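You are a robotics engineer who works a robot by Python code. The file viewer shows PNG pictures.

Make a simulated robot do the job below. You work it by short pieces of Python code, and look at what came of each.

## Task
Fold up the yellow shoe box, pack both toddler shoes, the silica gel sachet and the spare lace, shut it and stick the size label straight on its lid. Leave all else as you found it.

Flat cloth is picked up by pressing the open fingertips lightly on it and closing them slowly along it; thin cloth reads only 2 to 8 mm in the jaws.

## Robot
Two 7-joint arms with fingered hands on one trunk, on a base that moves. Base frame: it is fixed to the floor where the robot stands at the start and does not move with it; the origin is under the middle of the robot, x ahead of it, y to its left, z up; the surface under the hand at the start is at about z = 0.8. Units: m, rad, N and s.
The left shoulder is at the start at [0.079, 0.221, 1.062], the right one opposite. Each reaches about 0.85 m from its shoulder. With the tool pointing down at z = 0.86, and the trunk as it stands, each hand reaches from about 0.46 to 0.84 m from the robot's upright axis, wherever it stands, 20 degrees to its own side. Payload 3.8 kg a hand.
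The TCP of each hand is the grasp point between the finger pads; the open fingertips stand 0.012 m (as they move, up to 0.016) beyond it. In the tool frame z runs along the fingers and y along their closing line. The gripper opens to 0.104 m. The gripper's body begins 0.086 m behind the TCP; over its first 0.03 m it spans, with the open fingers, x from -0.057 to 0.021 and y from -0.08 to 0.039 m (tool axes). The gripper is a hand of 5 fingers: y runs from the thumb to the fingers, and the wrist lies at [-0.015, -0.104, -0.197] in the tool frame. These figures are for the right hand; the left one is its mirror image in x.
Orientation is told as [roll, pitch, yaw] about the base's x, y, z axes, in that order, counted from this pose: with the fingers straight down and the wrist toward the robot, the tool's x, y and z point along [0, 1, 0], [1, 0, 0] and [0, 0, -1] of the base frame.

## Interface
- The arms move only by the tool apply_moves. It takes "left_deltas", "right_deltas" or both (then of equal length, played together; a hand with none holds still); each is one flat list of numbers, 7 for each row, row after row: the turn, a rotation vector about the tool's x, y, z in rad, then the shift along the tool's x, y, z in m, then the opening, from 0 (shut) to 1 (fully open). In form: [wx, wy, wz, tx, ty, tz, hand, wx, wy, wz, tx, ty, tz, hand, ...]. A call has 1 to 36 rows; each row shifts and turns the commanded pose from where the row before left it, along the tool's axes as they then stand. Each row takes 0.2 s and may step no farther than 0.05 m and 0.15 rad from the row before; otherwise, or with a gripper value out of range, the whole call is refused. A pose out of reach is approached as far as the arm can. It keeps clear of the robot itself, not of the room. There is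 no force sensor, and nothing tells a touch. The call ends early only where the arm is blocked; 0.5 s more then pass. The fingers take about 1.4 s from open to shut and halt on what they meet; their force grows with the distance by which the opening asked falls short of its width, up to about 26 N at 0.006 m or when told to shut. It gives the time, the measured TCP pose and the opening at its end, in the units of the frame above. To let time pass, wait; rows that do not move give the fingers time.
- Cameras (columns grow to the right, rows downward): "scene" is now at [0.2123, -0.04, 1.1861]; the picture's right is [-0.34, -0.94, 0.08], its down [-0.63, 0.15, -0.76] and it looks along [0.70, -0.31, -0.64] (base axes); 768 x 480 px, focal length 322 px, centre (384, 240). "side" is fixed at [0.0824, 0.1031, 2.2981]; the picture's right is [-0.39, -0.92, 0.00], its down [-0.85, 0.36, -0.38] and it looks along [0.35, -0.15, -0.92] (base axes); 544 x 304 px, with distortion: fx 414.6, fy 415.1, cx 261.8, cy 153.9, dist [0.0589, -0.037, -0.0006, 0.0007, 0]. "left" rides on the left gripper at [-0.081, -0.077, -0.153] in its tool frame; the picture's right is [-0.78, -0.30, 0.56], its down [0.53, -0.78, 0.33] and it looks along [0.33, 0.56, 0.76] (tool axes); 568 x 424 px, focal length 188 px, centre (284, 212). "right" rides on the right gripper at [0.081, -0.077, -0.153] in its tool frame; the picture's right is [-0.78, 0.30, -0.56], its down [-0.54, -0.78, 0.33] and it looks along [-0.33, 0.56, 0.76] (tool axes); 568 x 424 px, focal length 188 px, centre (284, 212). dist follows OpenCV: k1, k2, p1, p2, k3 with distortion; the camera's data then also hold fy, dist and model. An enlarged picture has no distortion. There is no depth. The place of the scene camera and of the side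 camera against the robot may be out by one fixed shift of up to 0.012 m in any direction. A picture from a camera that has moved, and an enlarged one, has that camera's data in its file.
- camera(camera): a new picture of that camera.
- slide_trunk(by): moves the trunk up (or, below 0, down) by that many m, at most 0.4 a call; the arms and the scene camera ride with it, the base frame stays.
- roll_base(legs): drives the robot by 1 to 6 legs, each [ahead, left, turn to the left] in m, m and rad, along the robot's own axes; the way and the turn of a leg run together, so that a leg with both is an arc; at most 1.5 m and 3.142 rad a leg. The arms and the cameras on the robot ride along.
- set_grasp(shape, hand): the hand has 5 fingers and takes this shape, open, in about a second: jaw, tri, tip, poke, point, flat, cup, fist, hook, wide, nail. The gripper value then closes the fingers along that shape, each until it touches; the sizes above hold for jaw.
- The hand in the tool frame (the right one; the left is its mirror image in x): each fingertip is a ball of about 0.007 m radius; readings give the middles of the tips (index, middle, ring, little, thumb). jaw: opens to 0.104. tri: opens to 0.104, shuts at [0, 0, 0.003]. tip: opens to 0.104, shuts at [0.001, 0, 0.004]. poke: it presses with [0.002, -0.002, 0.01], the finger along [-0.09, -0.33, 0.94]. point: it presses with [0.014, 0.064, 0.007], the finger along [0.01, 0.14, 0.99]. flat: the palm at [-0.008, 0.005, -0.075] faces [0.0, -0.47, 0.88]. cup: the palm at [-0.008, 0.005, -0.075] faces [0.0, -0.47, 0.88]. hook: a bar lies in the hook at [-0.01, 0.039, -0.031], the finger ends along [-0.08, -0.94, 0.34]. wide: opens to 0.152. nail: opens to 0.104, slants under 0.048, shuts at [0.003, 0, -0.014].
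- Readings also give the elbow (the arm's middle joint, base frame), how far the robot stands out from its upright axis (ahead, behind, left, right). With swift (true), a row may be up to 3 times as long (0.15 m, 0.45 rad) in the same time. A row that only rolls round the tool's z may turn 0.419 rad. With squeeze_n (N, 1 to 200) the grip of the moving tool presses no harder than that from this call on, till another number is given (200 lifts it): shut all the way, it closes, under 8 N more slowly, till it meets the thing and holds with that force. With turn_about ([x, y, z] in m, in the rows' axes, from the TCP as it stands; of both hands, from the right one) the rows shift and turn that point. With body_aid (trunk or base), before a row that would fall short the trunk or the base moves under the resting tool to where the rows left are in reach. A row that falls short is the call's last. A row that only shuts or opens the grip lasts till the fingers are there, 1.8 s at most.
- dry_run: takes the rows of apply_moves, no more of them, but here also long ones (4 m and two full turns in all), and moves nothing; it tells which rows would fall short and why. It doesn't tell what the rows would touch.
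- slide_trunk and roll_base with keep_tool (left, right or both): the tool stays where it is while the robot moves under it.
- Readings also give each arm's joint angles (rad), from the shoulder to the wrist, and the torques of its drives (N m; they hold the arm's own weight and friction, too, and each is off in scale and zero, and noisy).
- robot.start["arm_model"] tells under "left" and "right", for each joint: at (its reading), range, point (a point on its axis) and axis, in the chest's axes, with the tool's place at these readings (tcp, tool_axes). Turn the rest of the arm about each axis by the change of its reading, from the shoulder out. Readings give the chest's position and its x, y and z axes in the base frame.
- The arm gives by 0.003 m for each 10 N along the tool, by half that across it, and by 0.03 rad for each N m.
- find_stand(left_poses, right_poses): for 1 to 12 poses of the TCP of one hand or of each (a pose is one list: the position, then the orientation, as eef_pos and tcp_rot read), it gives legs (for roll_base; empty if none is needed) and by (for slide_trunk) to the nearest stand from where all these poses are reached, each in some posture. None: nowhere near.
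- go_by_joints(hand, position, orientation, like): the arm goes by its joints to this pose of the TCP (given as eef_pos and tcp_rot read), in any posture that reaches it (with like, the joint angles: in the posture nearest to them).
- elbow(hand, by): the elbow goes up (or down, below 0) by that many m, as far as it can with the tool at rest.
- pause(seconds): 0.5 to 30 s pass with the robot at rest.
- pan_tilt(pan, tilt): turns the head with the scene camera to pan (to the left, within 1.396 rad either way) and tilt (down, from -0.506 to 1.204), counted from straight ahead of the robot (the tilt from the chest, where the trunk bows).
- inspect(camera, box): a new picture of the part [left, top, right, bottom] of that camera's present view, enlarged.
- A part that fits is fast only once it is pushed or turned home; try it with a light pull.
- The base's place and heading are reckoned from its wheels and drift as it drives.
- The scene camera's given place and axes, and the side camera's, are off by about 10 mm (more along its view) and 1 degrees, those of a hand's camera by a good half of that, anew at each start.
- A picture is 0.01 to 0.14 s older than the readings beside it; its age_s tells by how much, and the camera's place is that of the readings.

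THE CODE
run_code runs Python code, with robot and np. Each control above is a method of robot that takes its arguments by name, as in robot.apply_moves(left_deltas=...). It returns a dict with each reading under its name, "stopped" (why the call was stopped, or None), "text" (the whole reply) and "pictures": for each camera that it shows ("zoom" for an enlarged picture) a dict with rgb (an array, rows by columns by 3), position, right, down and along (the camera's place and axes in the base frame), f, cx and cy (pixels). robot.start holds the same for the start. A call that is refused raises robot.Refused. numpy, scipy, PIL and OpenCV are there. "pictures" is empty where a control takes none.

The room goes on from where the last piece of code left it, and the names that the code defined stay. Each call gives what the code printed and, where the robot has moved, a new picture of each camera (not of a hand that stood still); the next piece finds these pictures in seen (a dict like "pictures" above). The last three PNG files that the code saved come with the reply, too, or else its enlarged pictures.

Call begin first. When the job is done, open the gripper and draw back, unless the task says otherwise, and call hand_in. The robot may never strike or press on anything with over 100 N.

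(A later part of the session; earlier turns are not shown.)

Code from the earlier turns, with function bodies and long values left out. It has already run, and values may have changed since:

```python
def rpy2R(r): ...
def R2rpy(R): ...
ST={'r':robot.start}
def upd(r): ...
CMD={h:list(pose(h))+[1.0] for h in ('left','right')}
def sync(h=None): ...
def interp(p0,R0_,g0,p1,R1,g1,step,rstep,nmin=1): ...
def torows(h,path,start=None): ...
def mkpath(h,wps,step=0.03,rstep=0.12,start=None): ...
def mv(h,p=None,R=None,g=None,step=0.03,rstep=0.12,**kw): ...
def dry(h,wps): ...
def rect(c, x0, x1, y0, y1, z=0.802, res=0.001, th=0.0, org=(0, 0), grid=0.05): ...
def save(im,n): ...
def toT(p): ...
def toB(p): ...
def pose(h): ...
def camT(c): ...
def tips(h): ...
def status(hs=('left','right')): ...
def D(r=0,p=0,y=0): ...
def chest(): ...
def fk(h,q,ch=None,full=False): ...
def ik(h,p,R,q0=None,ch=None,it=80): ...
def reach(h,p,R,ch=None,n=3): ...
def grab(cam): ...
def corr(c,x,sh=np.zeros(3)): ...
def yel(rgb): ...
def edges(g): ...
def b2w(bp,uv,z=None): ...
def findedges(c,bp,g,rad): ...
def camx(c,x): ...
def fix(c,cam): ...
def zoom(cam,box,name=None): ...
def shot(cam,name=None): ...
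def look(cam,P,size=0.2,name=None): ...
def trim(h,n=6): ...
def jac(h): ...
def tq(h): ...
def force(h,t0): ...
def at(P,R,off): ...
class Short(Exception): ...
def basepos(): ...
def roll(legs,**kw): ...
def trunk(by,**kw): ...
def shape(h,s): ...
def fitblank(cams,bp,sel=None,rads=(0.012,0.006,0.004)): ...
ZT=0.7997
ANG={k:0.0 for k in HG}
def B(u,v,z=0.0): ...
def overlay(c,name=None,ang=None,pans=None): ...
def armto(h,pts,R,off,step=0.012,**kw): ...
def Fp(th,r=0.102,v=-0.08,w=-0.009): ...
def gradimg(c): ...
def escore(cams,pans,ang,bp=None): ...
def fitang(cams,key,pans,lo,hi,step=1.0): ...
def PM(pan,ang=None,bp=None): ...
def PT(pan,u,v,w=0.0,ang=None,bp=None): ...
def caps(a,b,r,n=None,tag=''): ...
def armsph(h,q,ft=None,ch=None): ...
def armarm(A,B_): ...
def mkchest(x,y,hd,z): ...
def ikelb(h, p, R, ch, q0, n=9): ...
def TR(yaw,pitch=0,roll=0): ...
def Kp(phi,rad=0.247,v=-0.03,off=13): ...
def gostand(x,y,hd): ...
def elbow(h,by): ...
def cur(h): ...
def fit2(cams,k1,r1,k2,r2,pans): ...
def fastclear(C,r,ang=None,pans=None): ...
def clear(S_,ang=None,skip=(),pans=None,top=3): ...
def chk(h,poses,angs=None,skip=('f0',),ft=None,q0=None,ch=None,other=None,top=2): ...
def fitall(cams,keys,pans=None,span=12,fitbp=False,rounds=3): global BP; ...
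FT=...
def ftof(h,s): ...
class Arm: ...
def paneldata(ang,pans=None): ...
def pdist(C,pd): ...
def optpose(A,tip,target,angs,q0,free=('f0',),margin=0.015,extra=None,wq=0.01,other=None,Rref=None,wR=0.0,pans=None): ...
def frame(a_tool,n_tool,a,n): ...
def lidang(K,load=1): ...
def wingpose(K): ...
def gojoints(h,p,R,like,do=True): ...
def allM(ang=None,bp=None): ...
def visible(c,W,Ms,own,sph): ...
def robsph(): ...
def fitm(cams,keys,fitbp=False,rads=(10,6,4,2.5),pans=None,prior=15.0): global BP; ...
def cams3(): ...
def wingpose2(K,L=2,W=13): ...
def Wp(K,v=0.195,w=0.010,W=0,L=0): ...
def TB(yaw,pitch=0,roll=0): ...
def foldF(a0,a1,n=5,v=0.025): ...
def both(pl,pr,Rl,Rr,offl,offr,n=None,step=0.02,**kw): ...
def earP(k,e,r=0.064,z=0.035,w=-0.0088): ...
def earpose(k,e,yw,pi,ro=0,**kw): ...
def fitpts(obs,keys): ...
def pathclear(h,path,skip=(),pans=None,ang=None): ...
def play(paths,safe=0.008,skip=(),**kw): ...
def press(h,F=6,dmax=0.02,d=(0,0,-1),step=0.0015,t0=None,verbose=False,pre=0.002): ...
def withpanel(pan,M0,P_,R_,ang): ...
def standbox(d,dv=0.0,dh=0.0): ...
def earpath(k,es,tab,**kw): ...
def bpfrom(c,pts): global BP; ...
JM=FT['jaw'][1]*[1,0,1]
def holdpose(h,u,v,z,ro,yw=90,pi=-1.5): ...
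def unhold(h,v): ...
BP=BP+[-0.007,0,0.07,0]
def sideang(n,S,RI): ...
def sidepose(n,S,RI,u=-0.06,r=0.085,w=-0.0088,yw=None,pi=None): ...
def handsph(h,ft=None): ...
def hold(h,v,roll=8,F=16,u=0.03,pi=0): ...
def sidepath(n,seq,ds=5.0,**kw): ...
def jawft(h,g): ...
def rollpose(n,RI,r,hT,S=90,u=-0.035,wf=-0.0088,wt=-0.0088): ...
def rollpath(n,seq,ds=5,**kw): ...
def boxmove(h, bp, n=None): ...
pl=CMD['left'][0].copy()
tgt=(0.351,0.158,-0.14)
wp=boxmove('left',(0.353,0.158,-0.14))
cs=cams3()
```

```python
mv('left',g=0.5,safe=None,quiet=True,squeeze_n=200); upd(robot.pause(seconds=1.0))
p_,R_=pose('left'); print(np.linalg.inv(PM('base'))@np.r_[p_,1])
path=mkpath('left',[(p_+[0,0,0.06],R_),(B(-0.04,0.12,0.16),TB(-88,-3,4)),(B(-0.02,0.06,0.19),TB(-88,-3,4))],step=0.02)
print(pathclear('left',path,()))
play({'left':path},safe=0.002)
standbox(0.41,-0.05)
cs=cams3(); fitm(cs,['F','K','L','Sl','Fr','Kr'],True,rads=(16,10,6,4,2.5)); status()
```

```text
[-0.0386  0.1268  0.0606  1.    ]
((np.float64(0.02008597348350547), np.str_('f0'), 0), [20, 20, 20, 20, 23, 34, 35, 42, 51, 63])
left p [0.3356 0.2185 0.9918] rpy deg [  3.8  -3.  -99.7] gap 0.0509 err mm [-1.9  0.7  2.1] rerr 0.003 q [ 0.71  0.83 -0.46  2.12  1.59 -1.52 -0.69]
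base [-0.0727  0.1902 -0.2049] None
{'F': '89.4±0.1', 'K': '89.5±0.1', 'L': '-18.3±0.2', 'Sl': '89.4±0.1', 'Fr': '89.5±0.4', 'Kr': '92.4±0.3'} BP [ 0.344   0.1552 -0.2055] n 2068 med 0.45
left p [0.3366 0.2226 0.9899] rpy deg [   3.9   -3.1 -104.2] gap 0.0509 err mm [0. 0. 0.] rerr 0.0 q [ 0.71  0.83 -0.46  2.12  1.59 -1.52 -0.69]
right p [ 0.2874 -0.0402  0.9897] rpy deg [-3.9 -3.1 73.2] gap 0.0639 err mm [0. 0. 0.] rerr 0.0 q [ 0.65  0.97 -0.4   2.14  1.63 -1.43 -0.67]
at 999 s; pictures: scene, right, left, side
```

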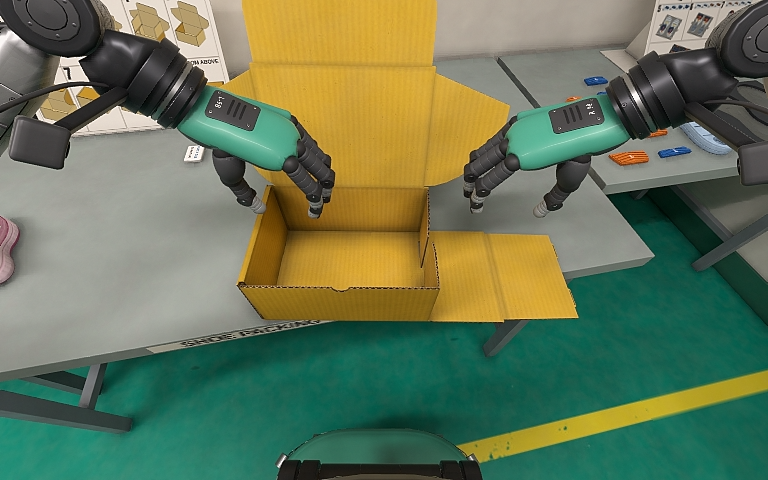

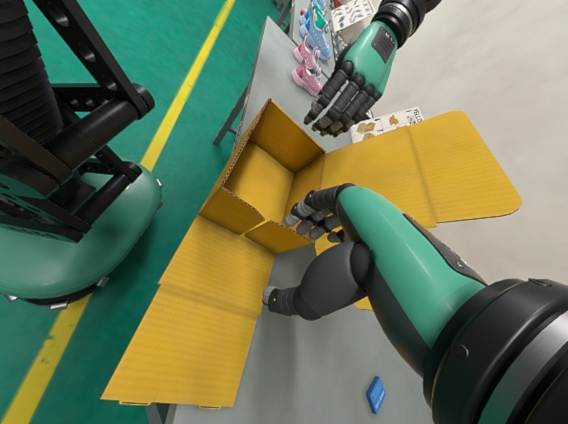

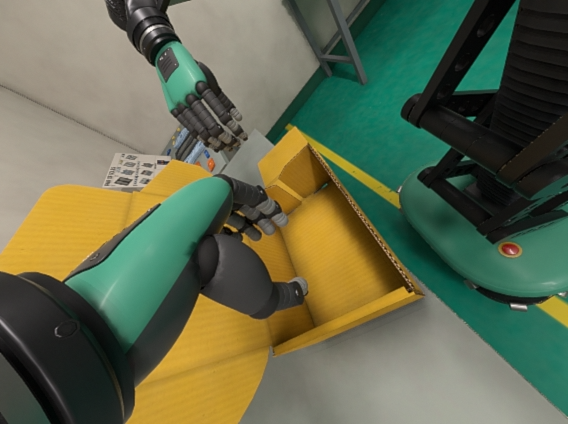

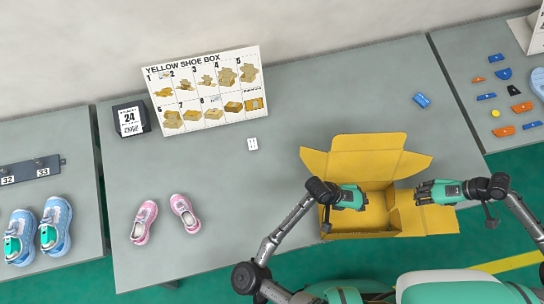

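```python
h='left';v=0.044;u=0.03
path=mkpath(h,[holdpose(h,0.015,v*0.7,0.16,-4,pi=0),holdpose(h,u,v*0.8,0.10,-4,pi=0),holdpose(h,u,v,0.035,-4,pi=0)],step=0.025)
print(pathclear(h,path,()))
play({h:path},safe=0.002)
play({h:mkpath(h,[holdpose(h,u,v,0.016,-4,pi=0)],step=0.01)},safe=None)
t0L=press(h,8,dmax=0.02,step=0.002)
zc=(CMD[h][0]+CMD[h][1]@(JM*[-1,1,1]))[2]-ZT
play({h:mkpath(h,[holdpose(h,u,v,zc-0.001,4.5,pi=0)],rstep=0.03)},safe=None)
press(h,16,dmax=0.012,step=0.002,t0=t0L); print(tips(h)[:,2]); print(clear(cur(h),skip=('f0','f1','f2','th0'),top=5))
shape('right','point')
pa,Ra=sidepose('r',0,0,w=-0.032); fd=Ra@np.array([0,0.14,0.99]); dh=fd*[1,1,0]; dh/=np.linalg.norm(dh)
path=mkpath('right',[(B(-0.06,-0.36,0.17),TB(70,-20)),(pa-dh*0.07+[0,0,0.13],Ra),(pa-dh*0.07,Ra),(pa-dh*0.02,Ra),(pa,Ra,None,0.01)],step=0.025)
print(pathclear('right',path,())); chk('right',[(x[0],x[1]) for x in path[::3]+path[-1:]])
```

```text
((np.float64(0.01077428076065921), np.str_('th0'), 7), [58, 50, 39, 28, 17, 17, 13, 10])
left p [0.3742 0.1958 0.8376] rpy deg [   4.     0.1 -101.8] gap 0.0509 err mm [ 3.   1.3 -0.4] rerr 0.002 q [ 0.6   0.71 -0.68  1.86  1.31 -1.3  -0.89]
left p [0.3735 0.1963 0.821 ] rpy deg [   4.     0.1 -101.8] gap 0.0509 err mm [2.3 1.8 2. ] rerr 0.002 q [ 0.58  0.7  -0.7   1.83  1.3  -1.26 -0.92]
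press left s 0.012 p [0.3726 0.1936 0.8147] err [ 1.3 -0.9  9.7] f [-0.8 -1.1 12. ]
left p [0.3742 0.1927 0.8149] rpy deg [  -3.9   -0.3 -101.9] gap 0.0532 err mm [ 2.3 -1.6  9.2] rerr 0.012 q [ 0.64  0.64 -0.72  1.69  1.38 -1.36 -0.92]
press left s 0.006 p [0.374  0.1928 0.8149] err [ 2.1 -1.5 15.2] f [ 1.3 -1.2 17.2]
[0.8117 0.8117 0.8137 0.8247 0.8109]
[('th/base', 0), ('palm/K', 1), ('th/table', 2), ('palm/L', 2), ('f3/K', 6)]
((np.float64(-0.007774268248904059), np.str_('f0'), 22), [79, 90, 105, 122, 140, 156, 169, 167, 152, 138, 123, 109, 99, 78, 59, 41, 28, 24, 33, 17, 4, 0, -7])
0 e0 [ 0.51  1.07 -0.29  2.15  1.71 -1.35 -0.74] [('f3/Wr', 94), ('f2/Wr', 102)] 
1 e0 [-0.17  1.22  0.31  2.14  1.97 -1.2  -0.97] [('f3/Wr', 131), ('f2/Wr', 136)] 
2 e0 [-0.38  0.97  0.62  2.04  2.   -1.38 -1.09] [('th/Ir', 194), ('f3/Wr', 194)] 
3 e0 [-0.44  0.75  0.68  1.89  2.05 -1.46 -1.36] [('th/Ir', 145), ('f1/Ir', 152)] 
4 e0 [-0.42  0.64  0.67  1.61  2.14 -1.57 -1.61] [('th/Ir', 117), ('f1/Ir', 127)] 
5 e0 [-0.34  0.62  0.55  1.42  2.09 -1.58 -1.77] [('th/Ir', 74), ('f1/Ir', 89)] 
6 e0 [-0.21  0.6   0.43  1.17  2.04 -1.6  -1.95] [('th/Ir', 69), ('f1/Ir', 85)] 
7 e0 [-0.21  0.53  0.37  1.32  1.99 -1.48 -1.88] [('th/Ir', 20), ('f1/Ir', 35)] 
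8 e0 [-0.21  0.52  0.35  1.34  1.98 -1.46 -1.87] [('th/Ir', 17), ('f1/Ir', 28)]
at 1011 s; pictures: scene, right, left, side
```

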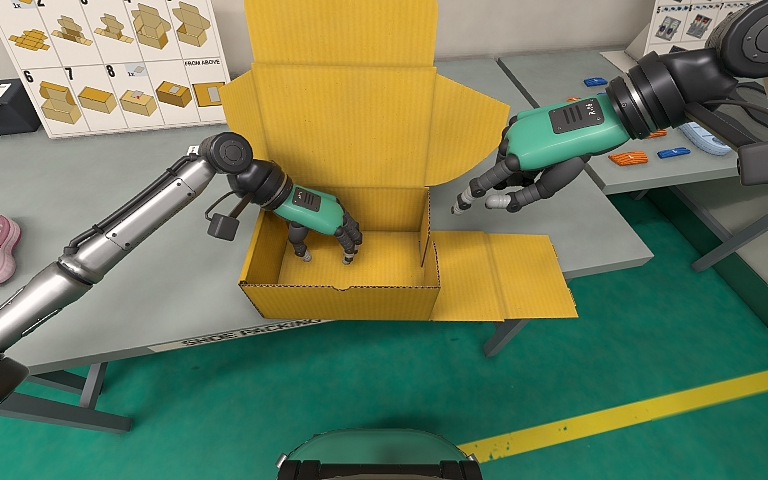

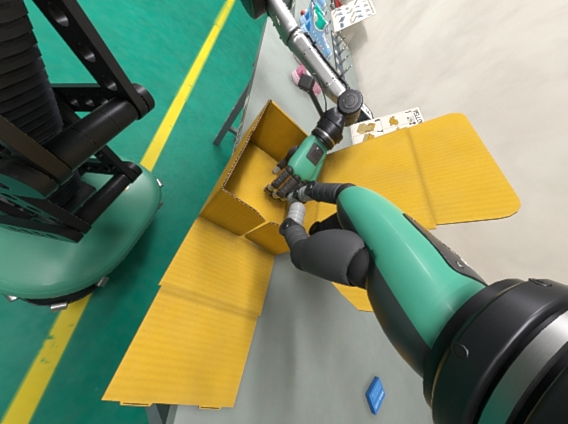

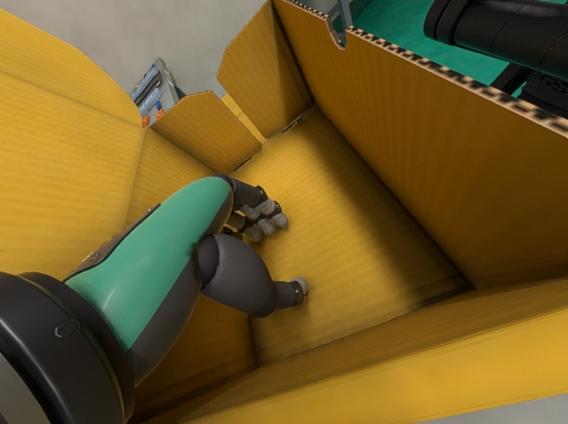

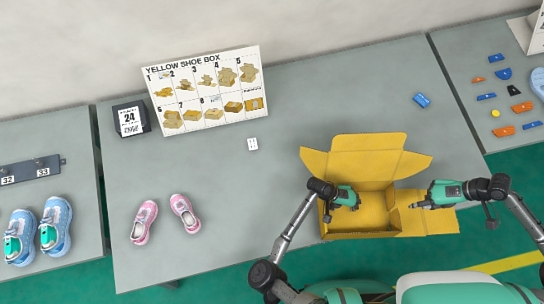

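```python
print(ST['r']['right_fingertips'],FT['point'])
cs=cams3(); fitm(cs,['F','K','Sr','Ir'],True,rads=(6,4,2.5))
pa,Ra=sidepose('r',0,0,w=-0.042)
path=mkpath('right',[(B(-0.06,-0.36,0.17),TB(70,-20)),(pa-dh*0.07+[0,0,0.13],Ra),(pa-dh*0.07,Ra),(pa-dh*0.02,Ra),(pa,Ra,None,0.01)],step=0.025)
print(pathclear('right',path,()))
play({'right':path},safe=-0.001)
```

```text
[[0.0141, 0.0633, -0.0002], [-0.0092, -0.0069, -0.0561], [-0.0256, -0.0095, -0.0631], [-0.0373, -0.0095, -0.0674], [0.0178, 0.0306, -0.0271]] [[ 0.0125  0.0587  0.0028]
 [-0.0104 -0.007  -0.0576]
 [-0.0251 -0.0103 -0.0634]
 [-0.0372 -0.0081 -0.067 ]
 [ 0.018   0.0311 -0.0274]]
{'F': '89.1±0.1', 'K': '89.7±0.1', 'Sr': '2.1±0.4', 'Ir': '-2.3±0.8'} BP [ 0.3448  0.1559 -0.209 ] n 1651 med 0.41
((np.float64(0.004858087227231394), np.str_('f0'), 23), [79, 90, 105, 122, 141, 156, 168, 163, 149, 136, 122, 108, 95, 86, 66, 47, 32, 24, 29, 43, 29, 14, 8, 4])
right p [ 0.198  -0.2037  0.7231] rpy deg [ -0.1 -39.9  50.2] gap 0.0001 err mm [ 1.9 -0.4  0.1] rerr 0.003 q [-0.18  0.48  0.38  1.31  1.92 -1.49 -1.88]
at 1017 s; pictures: scene, right, side
```

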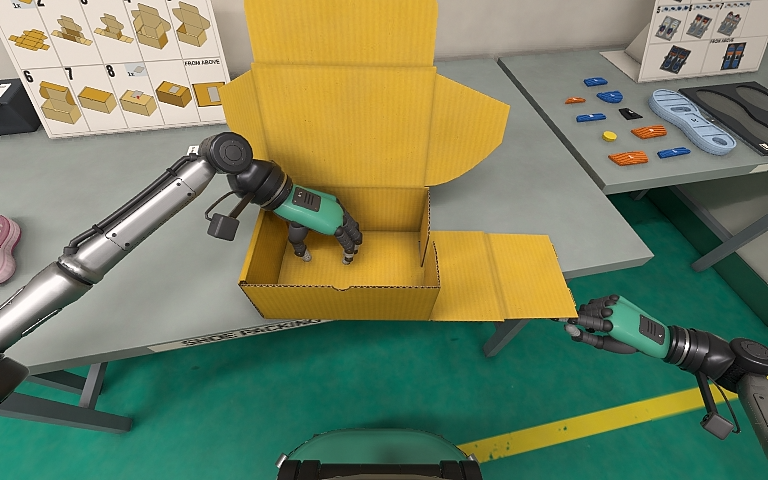

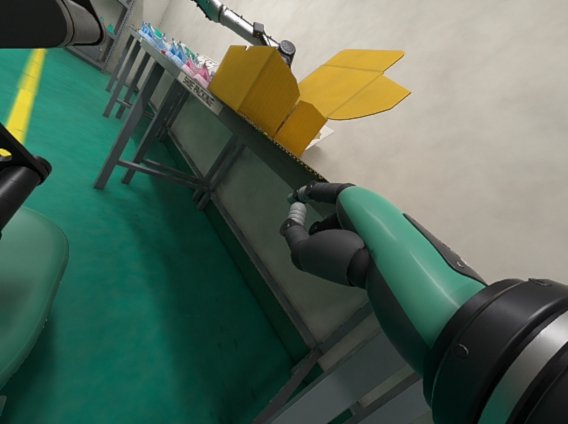

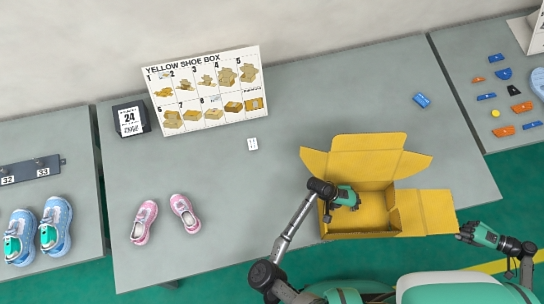

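```python
tR=tq('right')
play({'right':mkpath('right',sidepath('r',[(0,0,-0.042),(2,0,-0.028),(15,0,-0.02),(40,0,-0.0088)],4))},safe=None)
print(force('right',tR)); shot('scene','a.png')
```

```text
right p [ 0.2118 -0.1617  0.8882] rpy deg [  0.  -44.3  59. ] gap 0.0958 err mm [-1.7 -0.2  0.4] rerr 0.003 q [-0.25  0.56  0.47  1.78  2.06 -1.52 -1.47]
[-1.9249  0.1491 -1.8482]
at 1020 s; pictures: scene, right, side, a.png
```

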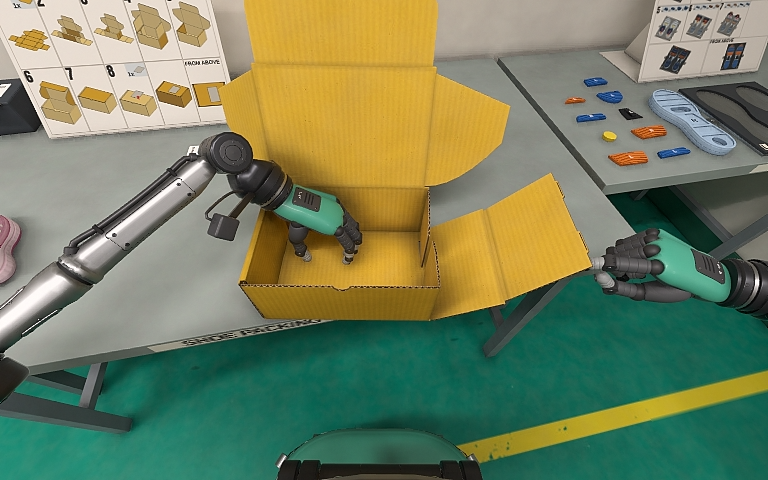

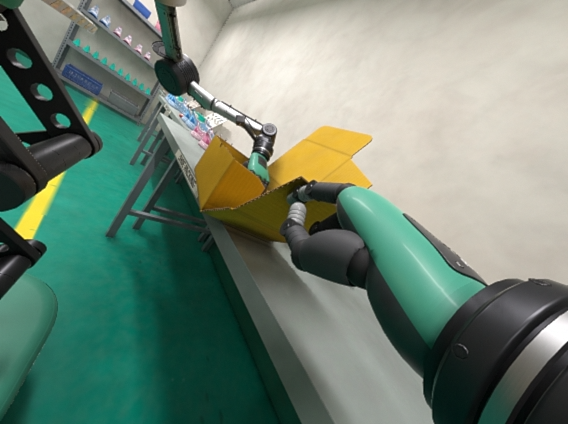

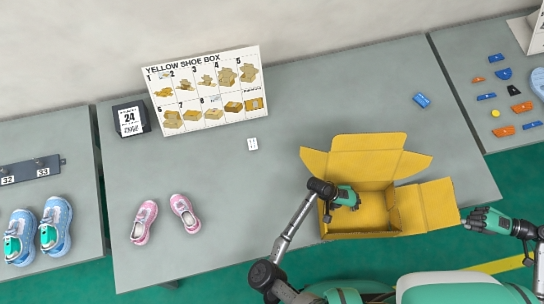

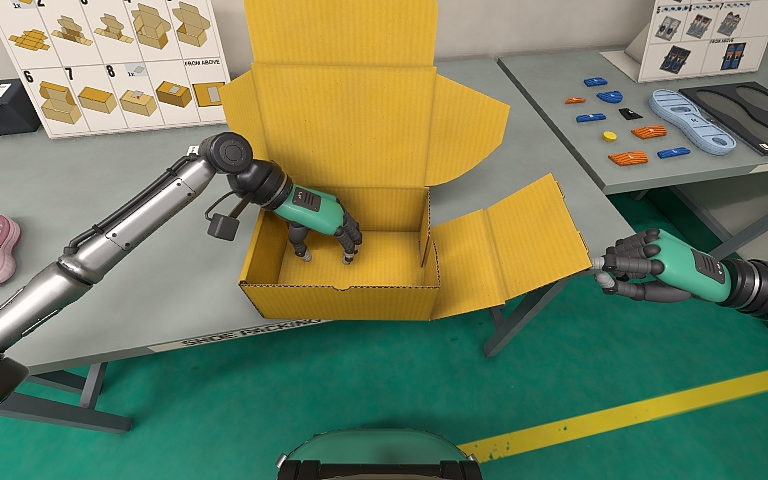

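```python
path=mkpath('right',sidepath('r',[(40,0,-0.0088),(85,0,-0.0088),(90,20,-0.0088),(90,60,-0.0088)],4)+[sidepose('r',90,60,u=-0.045,yw=90,pi=-20)])
w,out=pathclear('right',path,(),pans=['F','K','L','T','Wr','Fr','Kr']); print(w)
assert w[0]>0.008
play({'right':path[:-2]},safe=None); play({'right':mkpath('right',[sidepose('r',90,60,u=-0.045,yw=90,pi=-20)],step=0.01,rstep=0.05)},safe=None)
shape('right','jaw'); print(force('right',tR))
cs=cams3()
ANG.update(sideang('r',89,60))
fitm(cs,['Sr','Rr','Ir','F','K'],True,rads=(14,10,6,4,2.5))
Sl_=cur('left'); C_=np.array([s[0] for s in Sl_]); r_=np.array([s[1] for s in Sl_])
for RI_ in (60,75,90,105,120,135,150):
    d=fastclear(C_,r_,sideang('r',90,RI_),['Ir'])['Ir']; print(RI_,int(d.min()*1000),Sl_[d.argmin()][2],end='; ')
```

```text
(np.float64(0.05601501065762352), np.str_('f0'), 20)
right p [0.2684 0.061  0.9458] rpy deg [ -0.3 -29.6  70.5] gap 0.0002 err mm [-0.2  0.9  0.2] rerr 0.006 q [ 0.13  0.63 -0.18  2.22  1.57 -1.21 -0.85]
right p [0.2892 0.0534 0.9556] rpy deg [ -0.1 -20.3  78. ] gap 0.0959 err mm [-0.5  0.2  1.1] rerr 0.005 q [ 0.42  0.63 -0.33  2.09  1.56 -1.4  -0.8 ]
[-4.7531 -2.4355 -0.9538]
{'Sr': '89.7±0.1', 'Rr': '57.5±2.5', 'Ir': '2.1±2.6', 'F': '88.8±0.1', 'K': '89.9±0.1'} BP [ 0.3451  0.155  -0.2099] n 1280 med 0.46
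60 70 palm; 75 41 palm; 90 21 palm; 105 14 f2; 120 10 f2; 135 30 f2; 150 59 f2;
at 1028 s; pictures: scene, right, side
```

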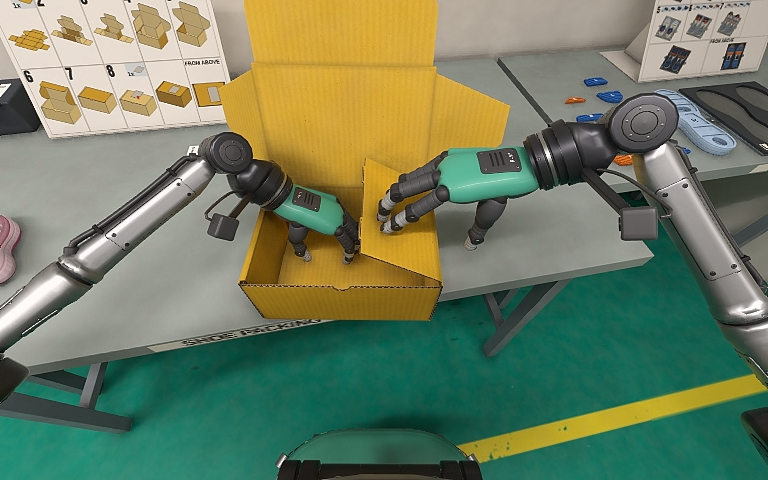

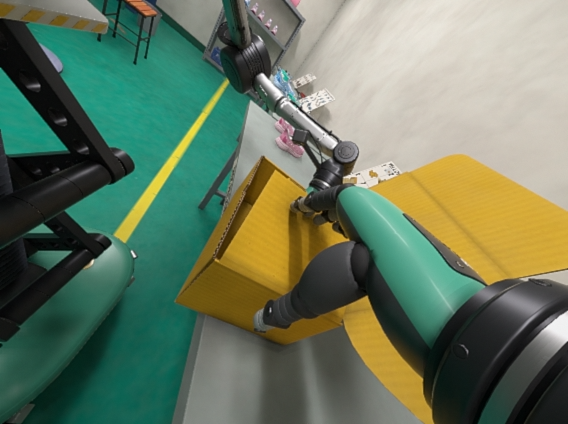

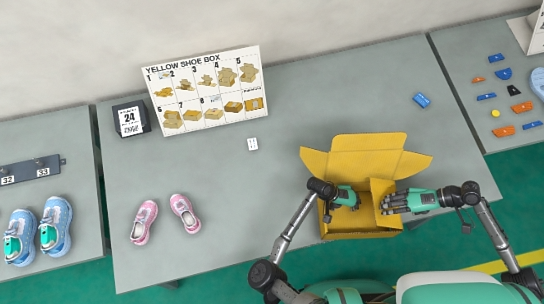

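```python
wp=[rollpose('r',75,0.080,0.018,wt=-0.02)]+rollpath('r',[(75,0.080,0.018),(90,0.074,0.025),(102,0.071,0.031)],wt=-0.0105)
play({'right':mkpath('right',wp,step=0.008,rstep=0.04)},safe=None); upd(robot.pause(seconds=0.8)); print(force('right',tR))
zoom('scene',[310,170,470,300],'z.png')
```

```text
right p [0.2874 0.0665 0.9056] rpy deg [ -0.2 -18.1  78.3] gap 0.0606 err mm [-0.8 -2.3  2.1] rerr 0.007 q [ 0.36  0.61 -0.4   2.06  1.46 -1.34 -0.86]
[-4.7317 -2.5469  0.3231]
at 1032 s; pictures: scene, right, side, z.png
```

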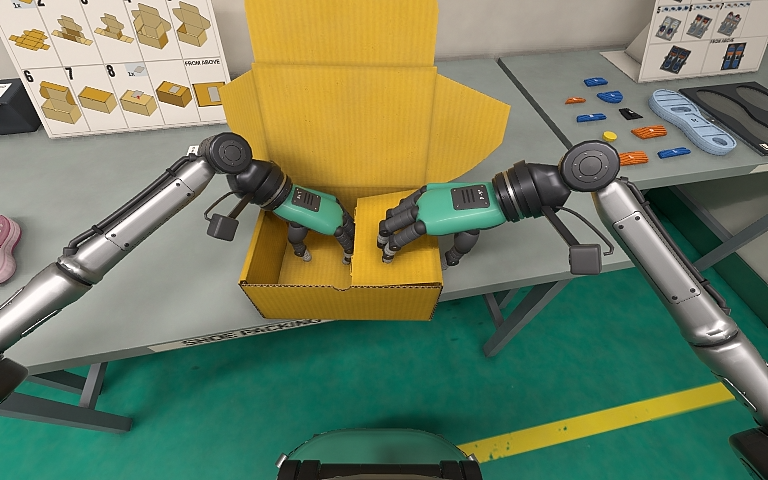

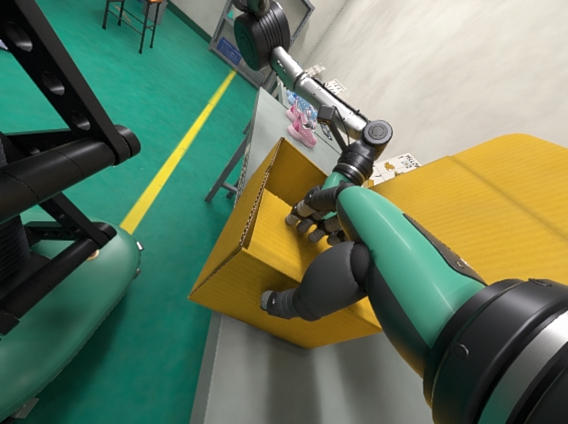

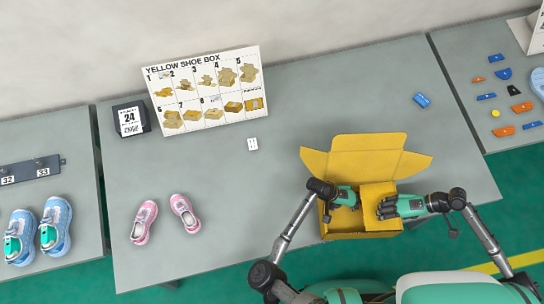

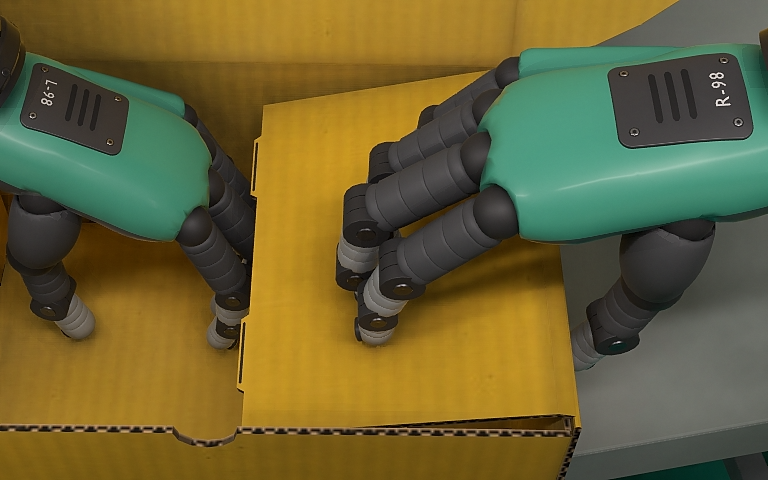

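```python
for a,b in [((102,0.071,0.031),(114,0.068,0.037)),((114,0.068,0.037),(127,0.066,0.044)),((127,0.066,0.044),(142,0.064,0.051)),((142,0.064,0.051),(153,0.065,0.058)),((153,0.065,0.058),(163,0.068,0.066))]:
    play({'right':mkpath('right',rollpath('r',[a,b],ds=5,wt=-0.010),step=0.008,rstep=0.04)},safe=None,quiet=True); upd(robot.pause(seconds=0.8)); status(['right'])
    f=force('right',tR); print(f,force('left',t0L))
    if np.linalg.norm(f)>12: break
for t in tips('right'): print((np.linalg.inv(PM('Sr'))@np.r_[t,1])[:3])
zoom('left',[150,20,350,220],'z.png')
```

```text
right p [0.2872 0.0655 0.8946] rpy deg [ -0.3 -14.6  78.2] gap 0.062 err mm [-0.4 -1.   1.1] rerr 0.007 q [ 0.38  0.61 -0.45  2.06  1.4  -1.35 -0.83]
[-4.3296 -2.6134  0.3537] [ 1.2746 -0.6039 17.7346]
right p [0.288  0.0634 0.8833] rpy deg [ -0.3 -10.7  78. ] gap 0.0543 err mm [1.1 0.4 0. ] rerr 0.005 q [ 0.41  0.61 -0.48  2.05  1.35 -1.37 -0.81]
[-5.3967 -1.3209 -0.1235] [ 1.634  -0.6867 17.3989]
right p [0.2866 0.0582 0.8729] rpy deg [ 0.  -7.5 78. ] gap 0.0428 err mm [ 0.8  0.4 -0.5] rerr 0.004 q [ 0.43  0.62 -0.52  2.04  1.31 -1.39 -0.79]
[-5.5092 -1.4034  0.4216] [ 1.1257 -0.2801 17.2907]
right p [0.2846 0.0551 0.8655] rpy deg [-0.3 -5.9 78.2] gap 0.0348 err mm [-0.4  1.5  0.3] rerr 0.006 q [ 0.42  0.62 -0.53  2.04  1.28 -1.39 -0.79]
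[-5.4377 -2.336   1.2911] [ 1.7617 -0.5043 18.4029]
right p [0.2833 0.0506 0.857 ] rpy deg [-0.3 -5.9 78.1] gap 0.0295 err mm [-0.8  1.2  0.3] rerr 0.006 q [ 0.4   0.64 -0.53  2.03  1.29 -1.37 -0.82]
[-4.8658 -1.8085  1.2545] [ 1.6683 -0.7867 17.389 ]
[-0.0445 -0.1828  0.0342]
[-0.0282 -0.1833  0.0373]
[-0.0103 -0.1858  0.0331]
[ 0.0043 -0.1983  0.0318]
[-0.0377 -0.1791 -0.0063]
at 1042 s; pictures: scene, right, side, z.png
```

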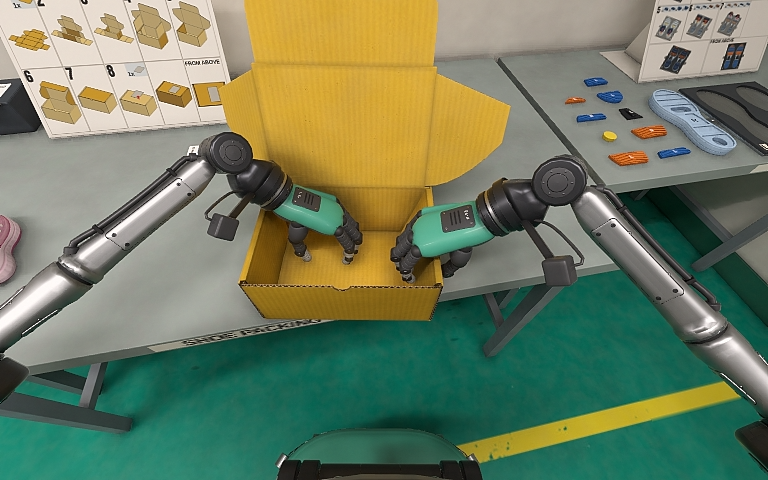

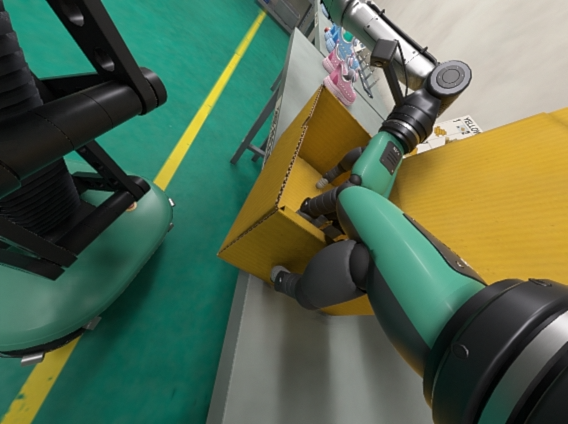

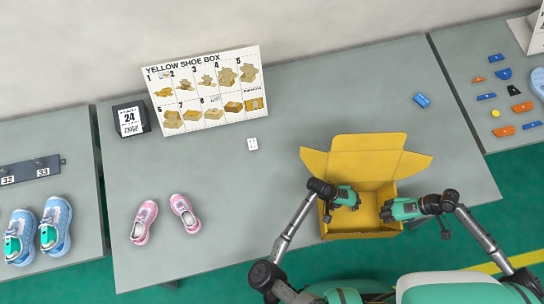

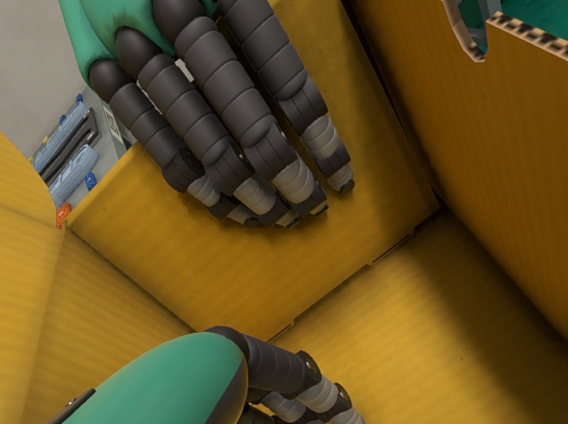

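```python
p1,R1,g1=rollpose('r',168,0.067,0.066); pe,Re,ge=rollpose('r',180,0.068,0.068)
pe[2]=0.857
play({'right':mkpath('right',[(p1,R1,g1)],step=0.004,rstep=0.04)},safe=None,quiet=True); upd(robot.pause(seconds=0.6))
play({'right':mkpath('right',[((p1+pe)/2*[1,1,0]+[0,0,0.857],Re,0.0),(pe,Re,0.0)],step=0.003,rstep=0.03)},safe=None,quiet=True); upd(robot.pause(seconds=1.0)); status(['right']); print(force('right',tR))
for dz in (0.003,0.006,0.008):
    if ST['r']['right_finger_gap']<0.012: break
    mv('right',pe+[0,0,dz],safe=None,quiet=True); upd(robot.pause(seconds=0.8)); status(['right']); print(force('right',tR))
for t in tips('right'): print((np.linalg.inv(PM('Sr'))@np.r_[t,1])[:3])
zoom('left',[150,20,350,220],'z.png')
```

```text
right p [0.2839 0.0441 0.857 ] rpy deg [-0.3 -0.7 78.4] gap 0.0197 err mm [1.5 3.1 0. ] rerr 0.015 q [ 0.46  0.64 -0.57  2.04  1.23 -1.43 -0.77]
[-1.1484  5.4947 -2.5312]
right p [0.2837 0.0431 0.8573] rpy deg [-0.3 -0.3 78.1] gap 0.0188 err mm [ 1.3  2.1 -2.7] rerr 0.008 q [ 0.46  0.64 -0.57  2.04  1.23 -1.44 -0.76]
[-1.1983  3.9456 -7.8791]
right p [0.2821 0.0423 0.8582] rpy deg [-0.1 -0.2 78. ] gap 0.0133 err mm [-0.3  1.3 -4.8] rerr 0.004 q [ 0.46  0.64 -0.57  2.04  1.23 -1.44 -0.75]
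[ -1.5439   1.4741 -10.4278]
right p [0.2831 0.041  0.8615] rpy deg [-0.1  0.1 78.1] gap 0.0073 err mm [ 0.7  0.  -3.5] rerr 0.004 q [ 0.47  0.64 -0.57  2.05  1.23 -1.45 -0.74]
[ -7.1611  -5.3435 -10.8811]
[-0.0431 -0.1835  0.0138]
[-0.025  -0.1857  0.0147]
[-0.0105 -0.1896  0.0161]
[ 0.0056 -0.2021  0.0163]
[-0.0374 -0.187  -0.0041]
at 1051 s; pictures: scene, right, side, z.png
```

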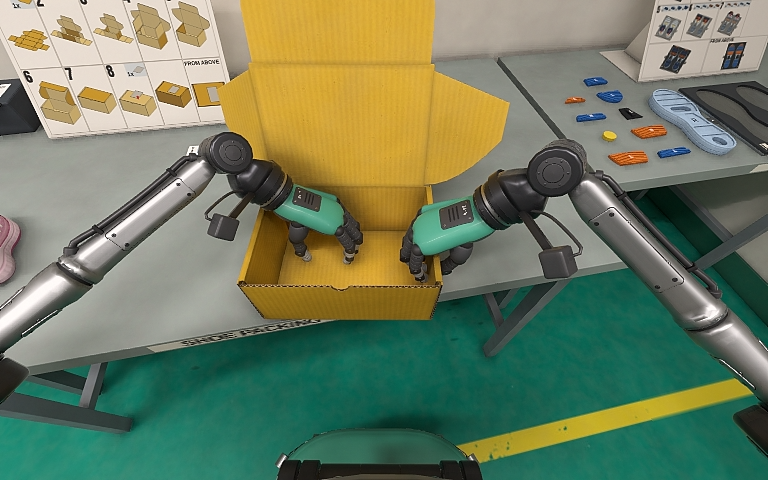

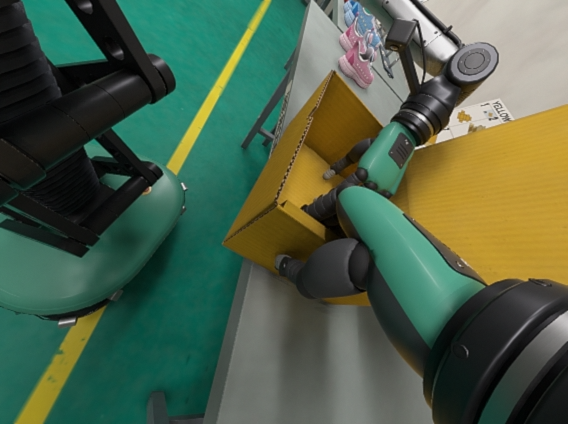

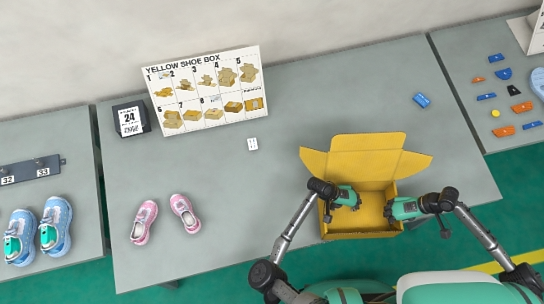

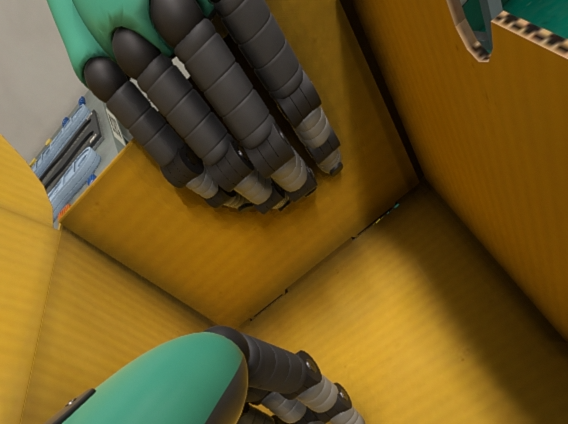

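```python
mv('right',pe+[0,0,0.002],safe=None,quiet=True); mv('right',pe+[0,0,-0.005],safe=None,quiet=True); upd(robot.pause(seconds=1.2)); status(['right']); print(force('right',tR))
zoom('left',[208,80,328,170],'z0.png')
mv('right',pe+[0,0,0.001],safe=None,quiet=True)
mv('right',g=0.45,safe=None,quiet=True); upd(robot.pause(seconds=2.0)); status(['right'])
zoom('left',[208,80,328,170],'z.png')
```

```text
right p [0.2824 0.0411 0.8577] rpy deg [-0.6 -0.3 78.1] gap 0.0076 err mm [-0.   0.1  5.7] rerr 0.012 q [ 0.46  0.64 -0.57  2.04  1.22 -1.43 -0.76]
[-11.3785  -7.7121   5.8657]
right p [0.2831 0.0415 0.8567] rpy deg [-0.3 -0.1 78. ] gap 0.0476 err mm [ 0.7  0.5 -1.3] rerr 0.005 q [ 0.46  0.64 -0.57  2.04  1.23 -1.44 -0.75]
at 1058 s; pictures: scene, right, side, z0.png, z.png
```

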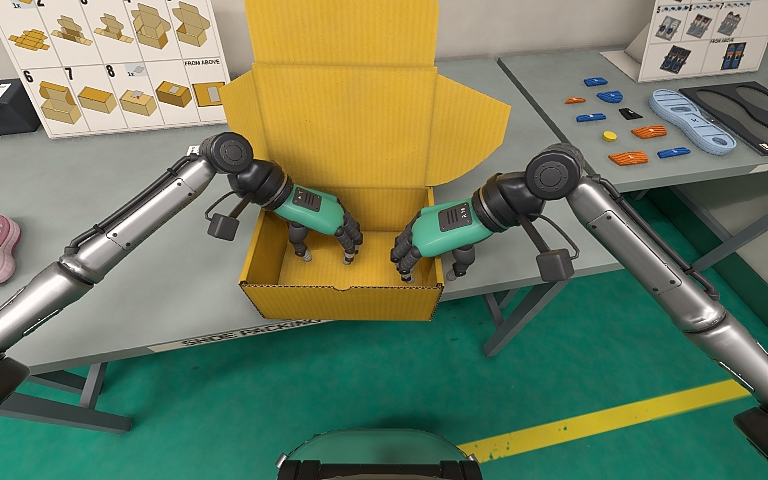

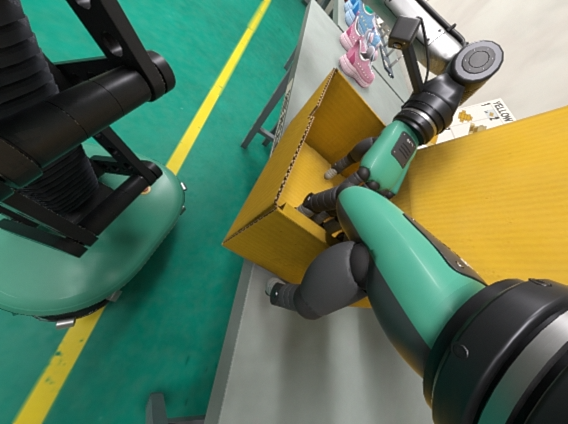

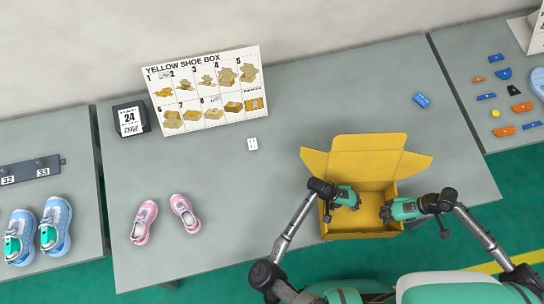

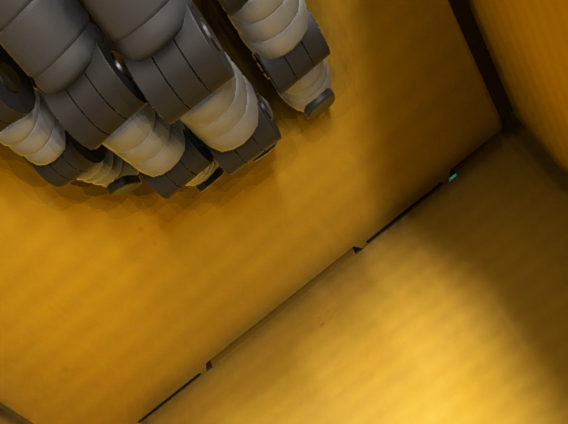

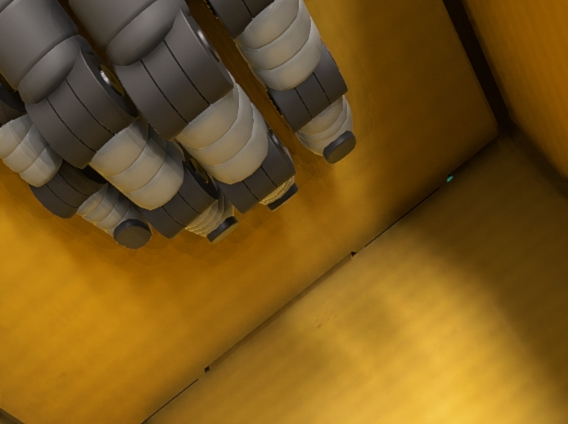

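```python
ANG.update(sideang('r',90,180))
mv('right',g=0.0,safe=None,quiet=True,squeeze_n=12); upd(robot.pause(seconds=0.7))
h='left'
play({h:mkpath(h,[holdpose(h,0.03,0.044,0.012,4.5,pi=0),holdpose(h,0.03,0.044,0.022,-4,pi=0)],step=0.006,rstep=0.05)},safe=None,squeeze_n=200)
pl_,Rl_,_=rollpose('l',180,0.062,0.062)
path=mkpath(h,[holdpose(h,0.03,0.036,0.10,-4,pi=0),holdpose(h,0.015,0.04,0.15,-4,pi=0),(pl_+[0,0,0.095],Rl_),(pl_,Rl_)],step=0.02)
print(pathclear(h,path,()))
play({h:path},safe=0.002)
mv('left',g=0.0,safe=None,quiet=True,squeeze_n=12); upd(robot.pause(seconds=0.7)); status()
```

```text
left p [0.3738 0.1949 0.827 ] rpy deg [   4.     0.1 -101.8] gap 0.0526 err mm [1.2 0.7 2. ] rerr 0.005 q [ 0.58  0.71 -0.69  1.84  1.3  -1.27 -0.91]
((np.float64(0.012407813373199999), np.str_('th0'), 0), [12, 14, 17, 17, 26, 36, 46, 35, 25, 22, 25, 34, 22, 19, 19, 19, 18])
left p [0.3363 0.2853 0.8598] rpy deg [   0.1    0.  -101.6] gap 0.0526 err mm [2.  0.6 1.2] rerr 0.007 q [ 0.38  0.98 -0.45  2.04  1.52 -1.33 -0.95]
left p [0.3352 0.2849 0.8613] rpy deg [   0.2    0.1 -102. ] gap 0.0067 err mm [0.8 0.2 2.7] rerr 0.004 q [ 0.38  0.97 -0.45  2.04  1.52 -1.33 -0.96]
right p [0.2838 0.0419 0.8566] rpy deg [-0.3 -0.1 78.2] gap 0.0055 err mm [ 1.4  0.9 -1.4] rerr 0.006 q [ 0.46  0.64 -0.57  2.04  1.23 -1.44 -0.75]
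at 1072 s; pictures: scene, right, left, side
```

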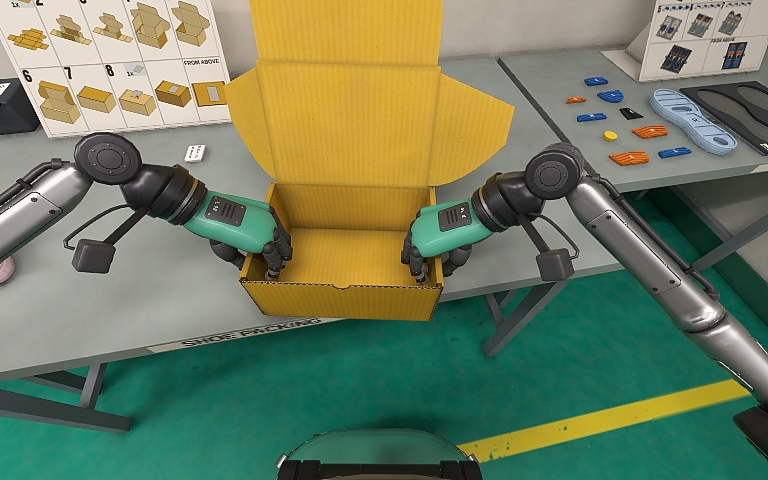

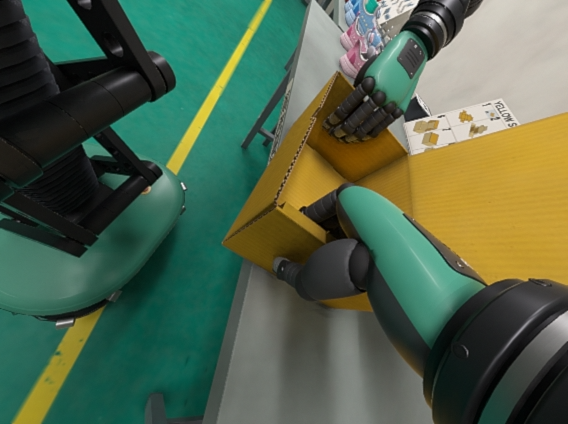

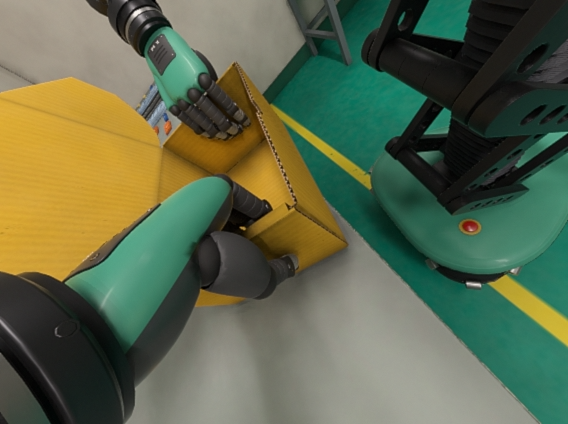

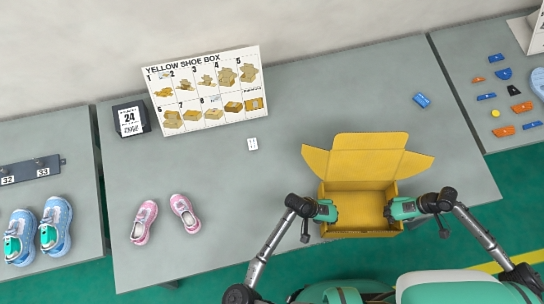

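```python
tgt=(0.39,0.155,0.0)
wl=boxmove('left',tgt,n=12); wr=boxmove('right',tgt,n=12)
play({'left':wl,'right':wr},safe=None)
BP[:3]=tgt
play({h:mkpath(h,[(None,None,0.5)]) for h in ('left','right')},safe=None,squeeze_n=200,quiet=True); upd(robot.pause(seconds=0.8))
cs=cams3(); fitm(cs,['F','K','L','Sl','Sr'],True,rads=(16,10,6,4,2.5))
play({h:mkpath(h,[(CMD[h][0]+[0,0,0.07],None),(CMD[h][0]+[-0.02,0,0.12],None)],step=0.02) for h in ('left','right')},safe=0.003)
```

```text
left p [0.3532 0.2788 0.8615] rpy deg [  0.2   0.1 -90.4] gap 0.0064 err mm [ 0.7 -0.8  2.9] rerr 0.008 q [ 0.36  0.97 -0.44  2.05  1.44 -1.25 -0.76]
right p [0.3541 0.0311 0.8577] rpy deg [ 0.1 -0.2 90.1] gap 0.0056 err mm [ 1.6  0.7 -0.3] rerr 0.005 q [ 0.72  0.48 -0.65  1.65  1.33 -1.56 -1.06]
{'F': '89.6±0.1', 'K': '89.0±0.1', 'L': '-16.1±0.2', 'Sl': '90.8±0.1', 'Sr': '88.8±0.2'} BP [ 0.3918  0.1559 -0.0246] n 1355 med 0.42
left p [0.3333 0.2778 0.9801] rpy deg [  0.1   0.2 -90.1] gap 0.0519 err mm [ 0.8 -1.8  1.5] rerr 0.004 q [ 0.54  1.03 -0.32  2.22  1.6  -1.43 -0.53]
right p [0.3339 0.0307 0.9789] rpy deg [ 0.1 -0.2 89.7] gap 0.0511 err mm [1.4 0.2 0.9] rerr 0.006 q [ 0.86  0.51 -0.55  1.84  1.47 -1.75 -0.81]
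at 1080 s; pictures: scene, right, left, side
```

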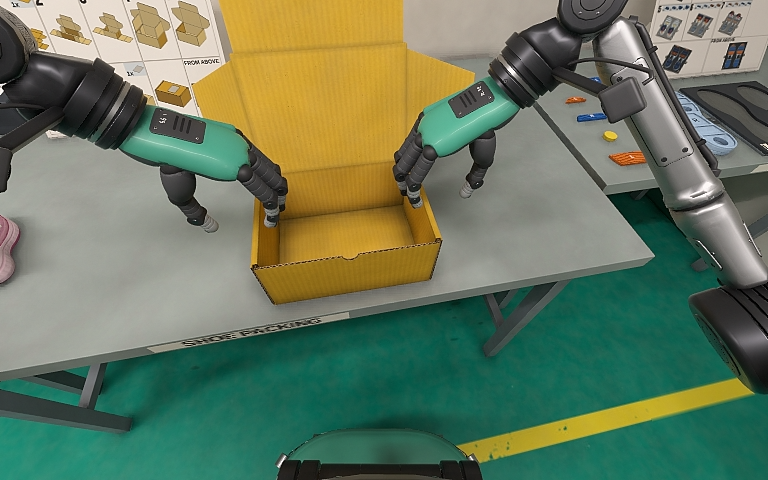

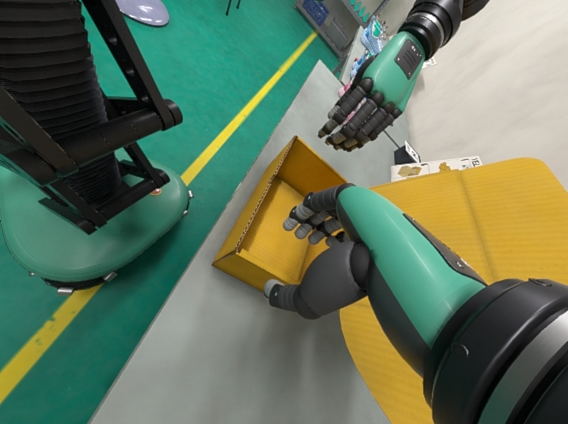

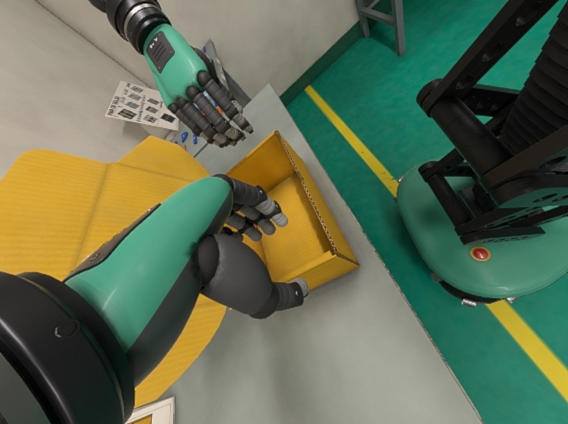

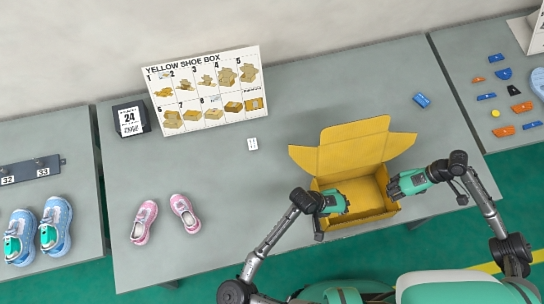

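```python
def RB(x,y,z):
    b=basepos(); c,s=np.cos(b[2]),np.sin(b[2]); return np.array([b[0]+c*x-s*y,b[1]+s*x+c*y,z])
def RO(yaw,pitch=0,roll=0): return TR(yaw+np.degrees(basepos()[2]),pitch,roll)
def park(hs=('left','right'),z=1.0,x=0.34,y=0.27,**kw):
    play({h:mkpath(h,[(RB(x,y*(1 if h=='left' else -1),z),RO(-45*(1 if h=='left' else -1),-20))],step=0.025) for h in hs},**kw)
park()
print({k:v for k,v in ST['r'].items() if 'stand' in k or 'trunk' in k})
gostand(-0.07,0.19,0)
gostand(-0.07,0.72,0)
print(clear(cur('right')))
```

```text
left p [0.3164 0.3856 1.0034] rpy deg [  0.2 -19.9 -56.7] gap 0.0519 err mm [1.2 0.2 3.4] rerr 0.003 q [-0.45  0.66  0.8   2.48  1.6  -1.29 -0.54]
right p [ 0.2054 -0.1442  1.0014] rpy deg [  0.  -20.2  33.2] gap 0.0511 err mm [ 0.1 -0.8  1.4] rerr 0.004 q [-0.3   0.54  0.75  2.47  1.53 -1.44 -0.55]
{'trunk travel left (down, up)': [-0.261, 0.196], 'stands out': [0.396, 0.338, 0.486, 0.454]}
base [-0.065   0.1876 -0.0099] None
base [-0.079   0.7217  0.0071] None
[('th/Sl', 164), ('th/F', 166), ('th/Rl', 166)]
at 1087 s; pictures: scene, right, left, side
```

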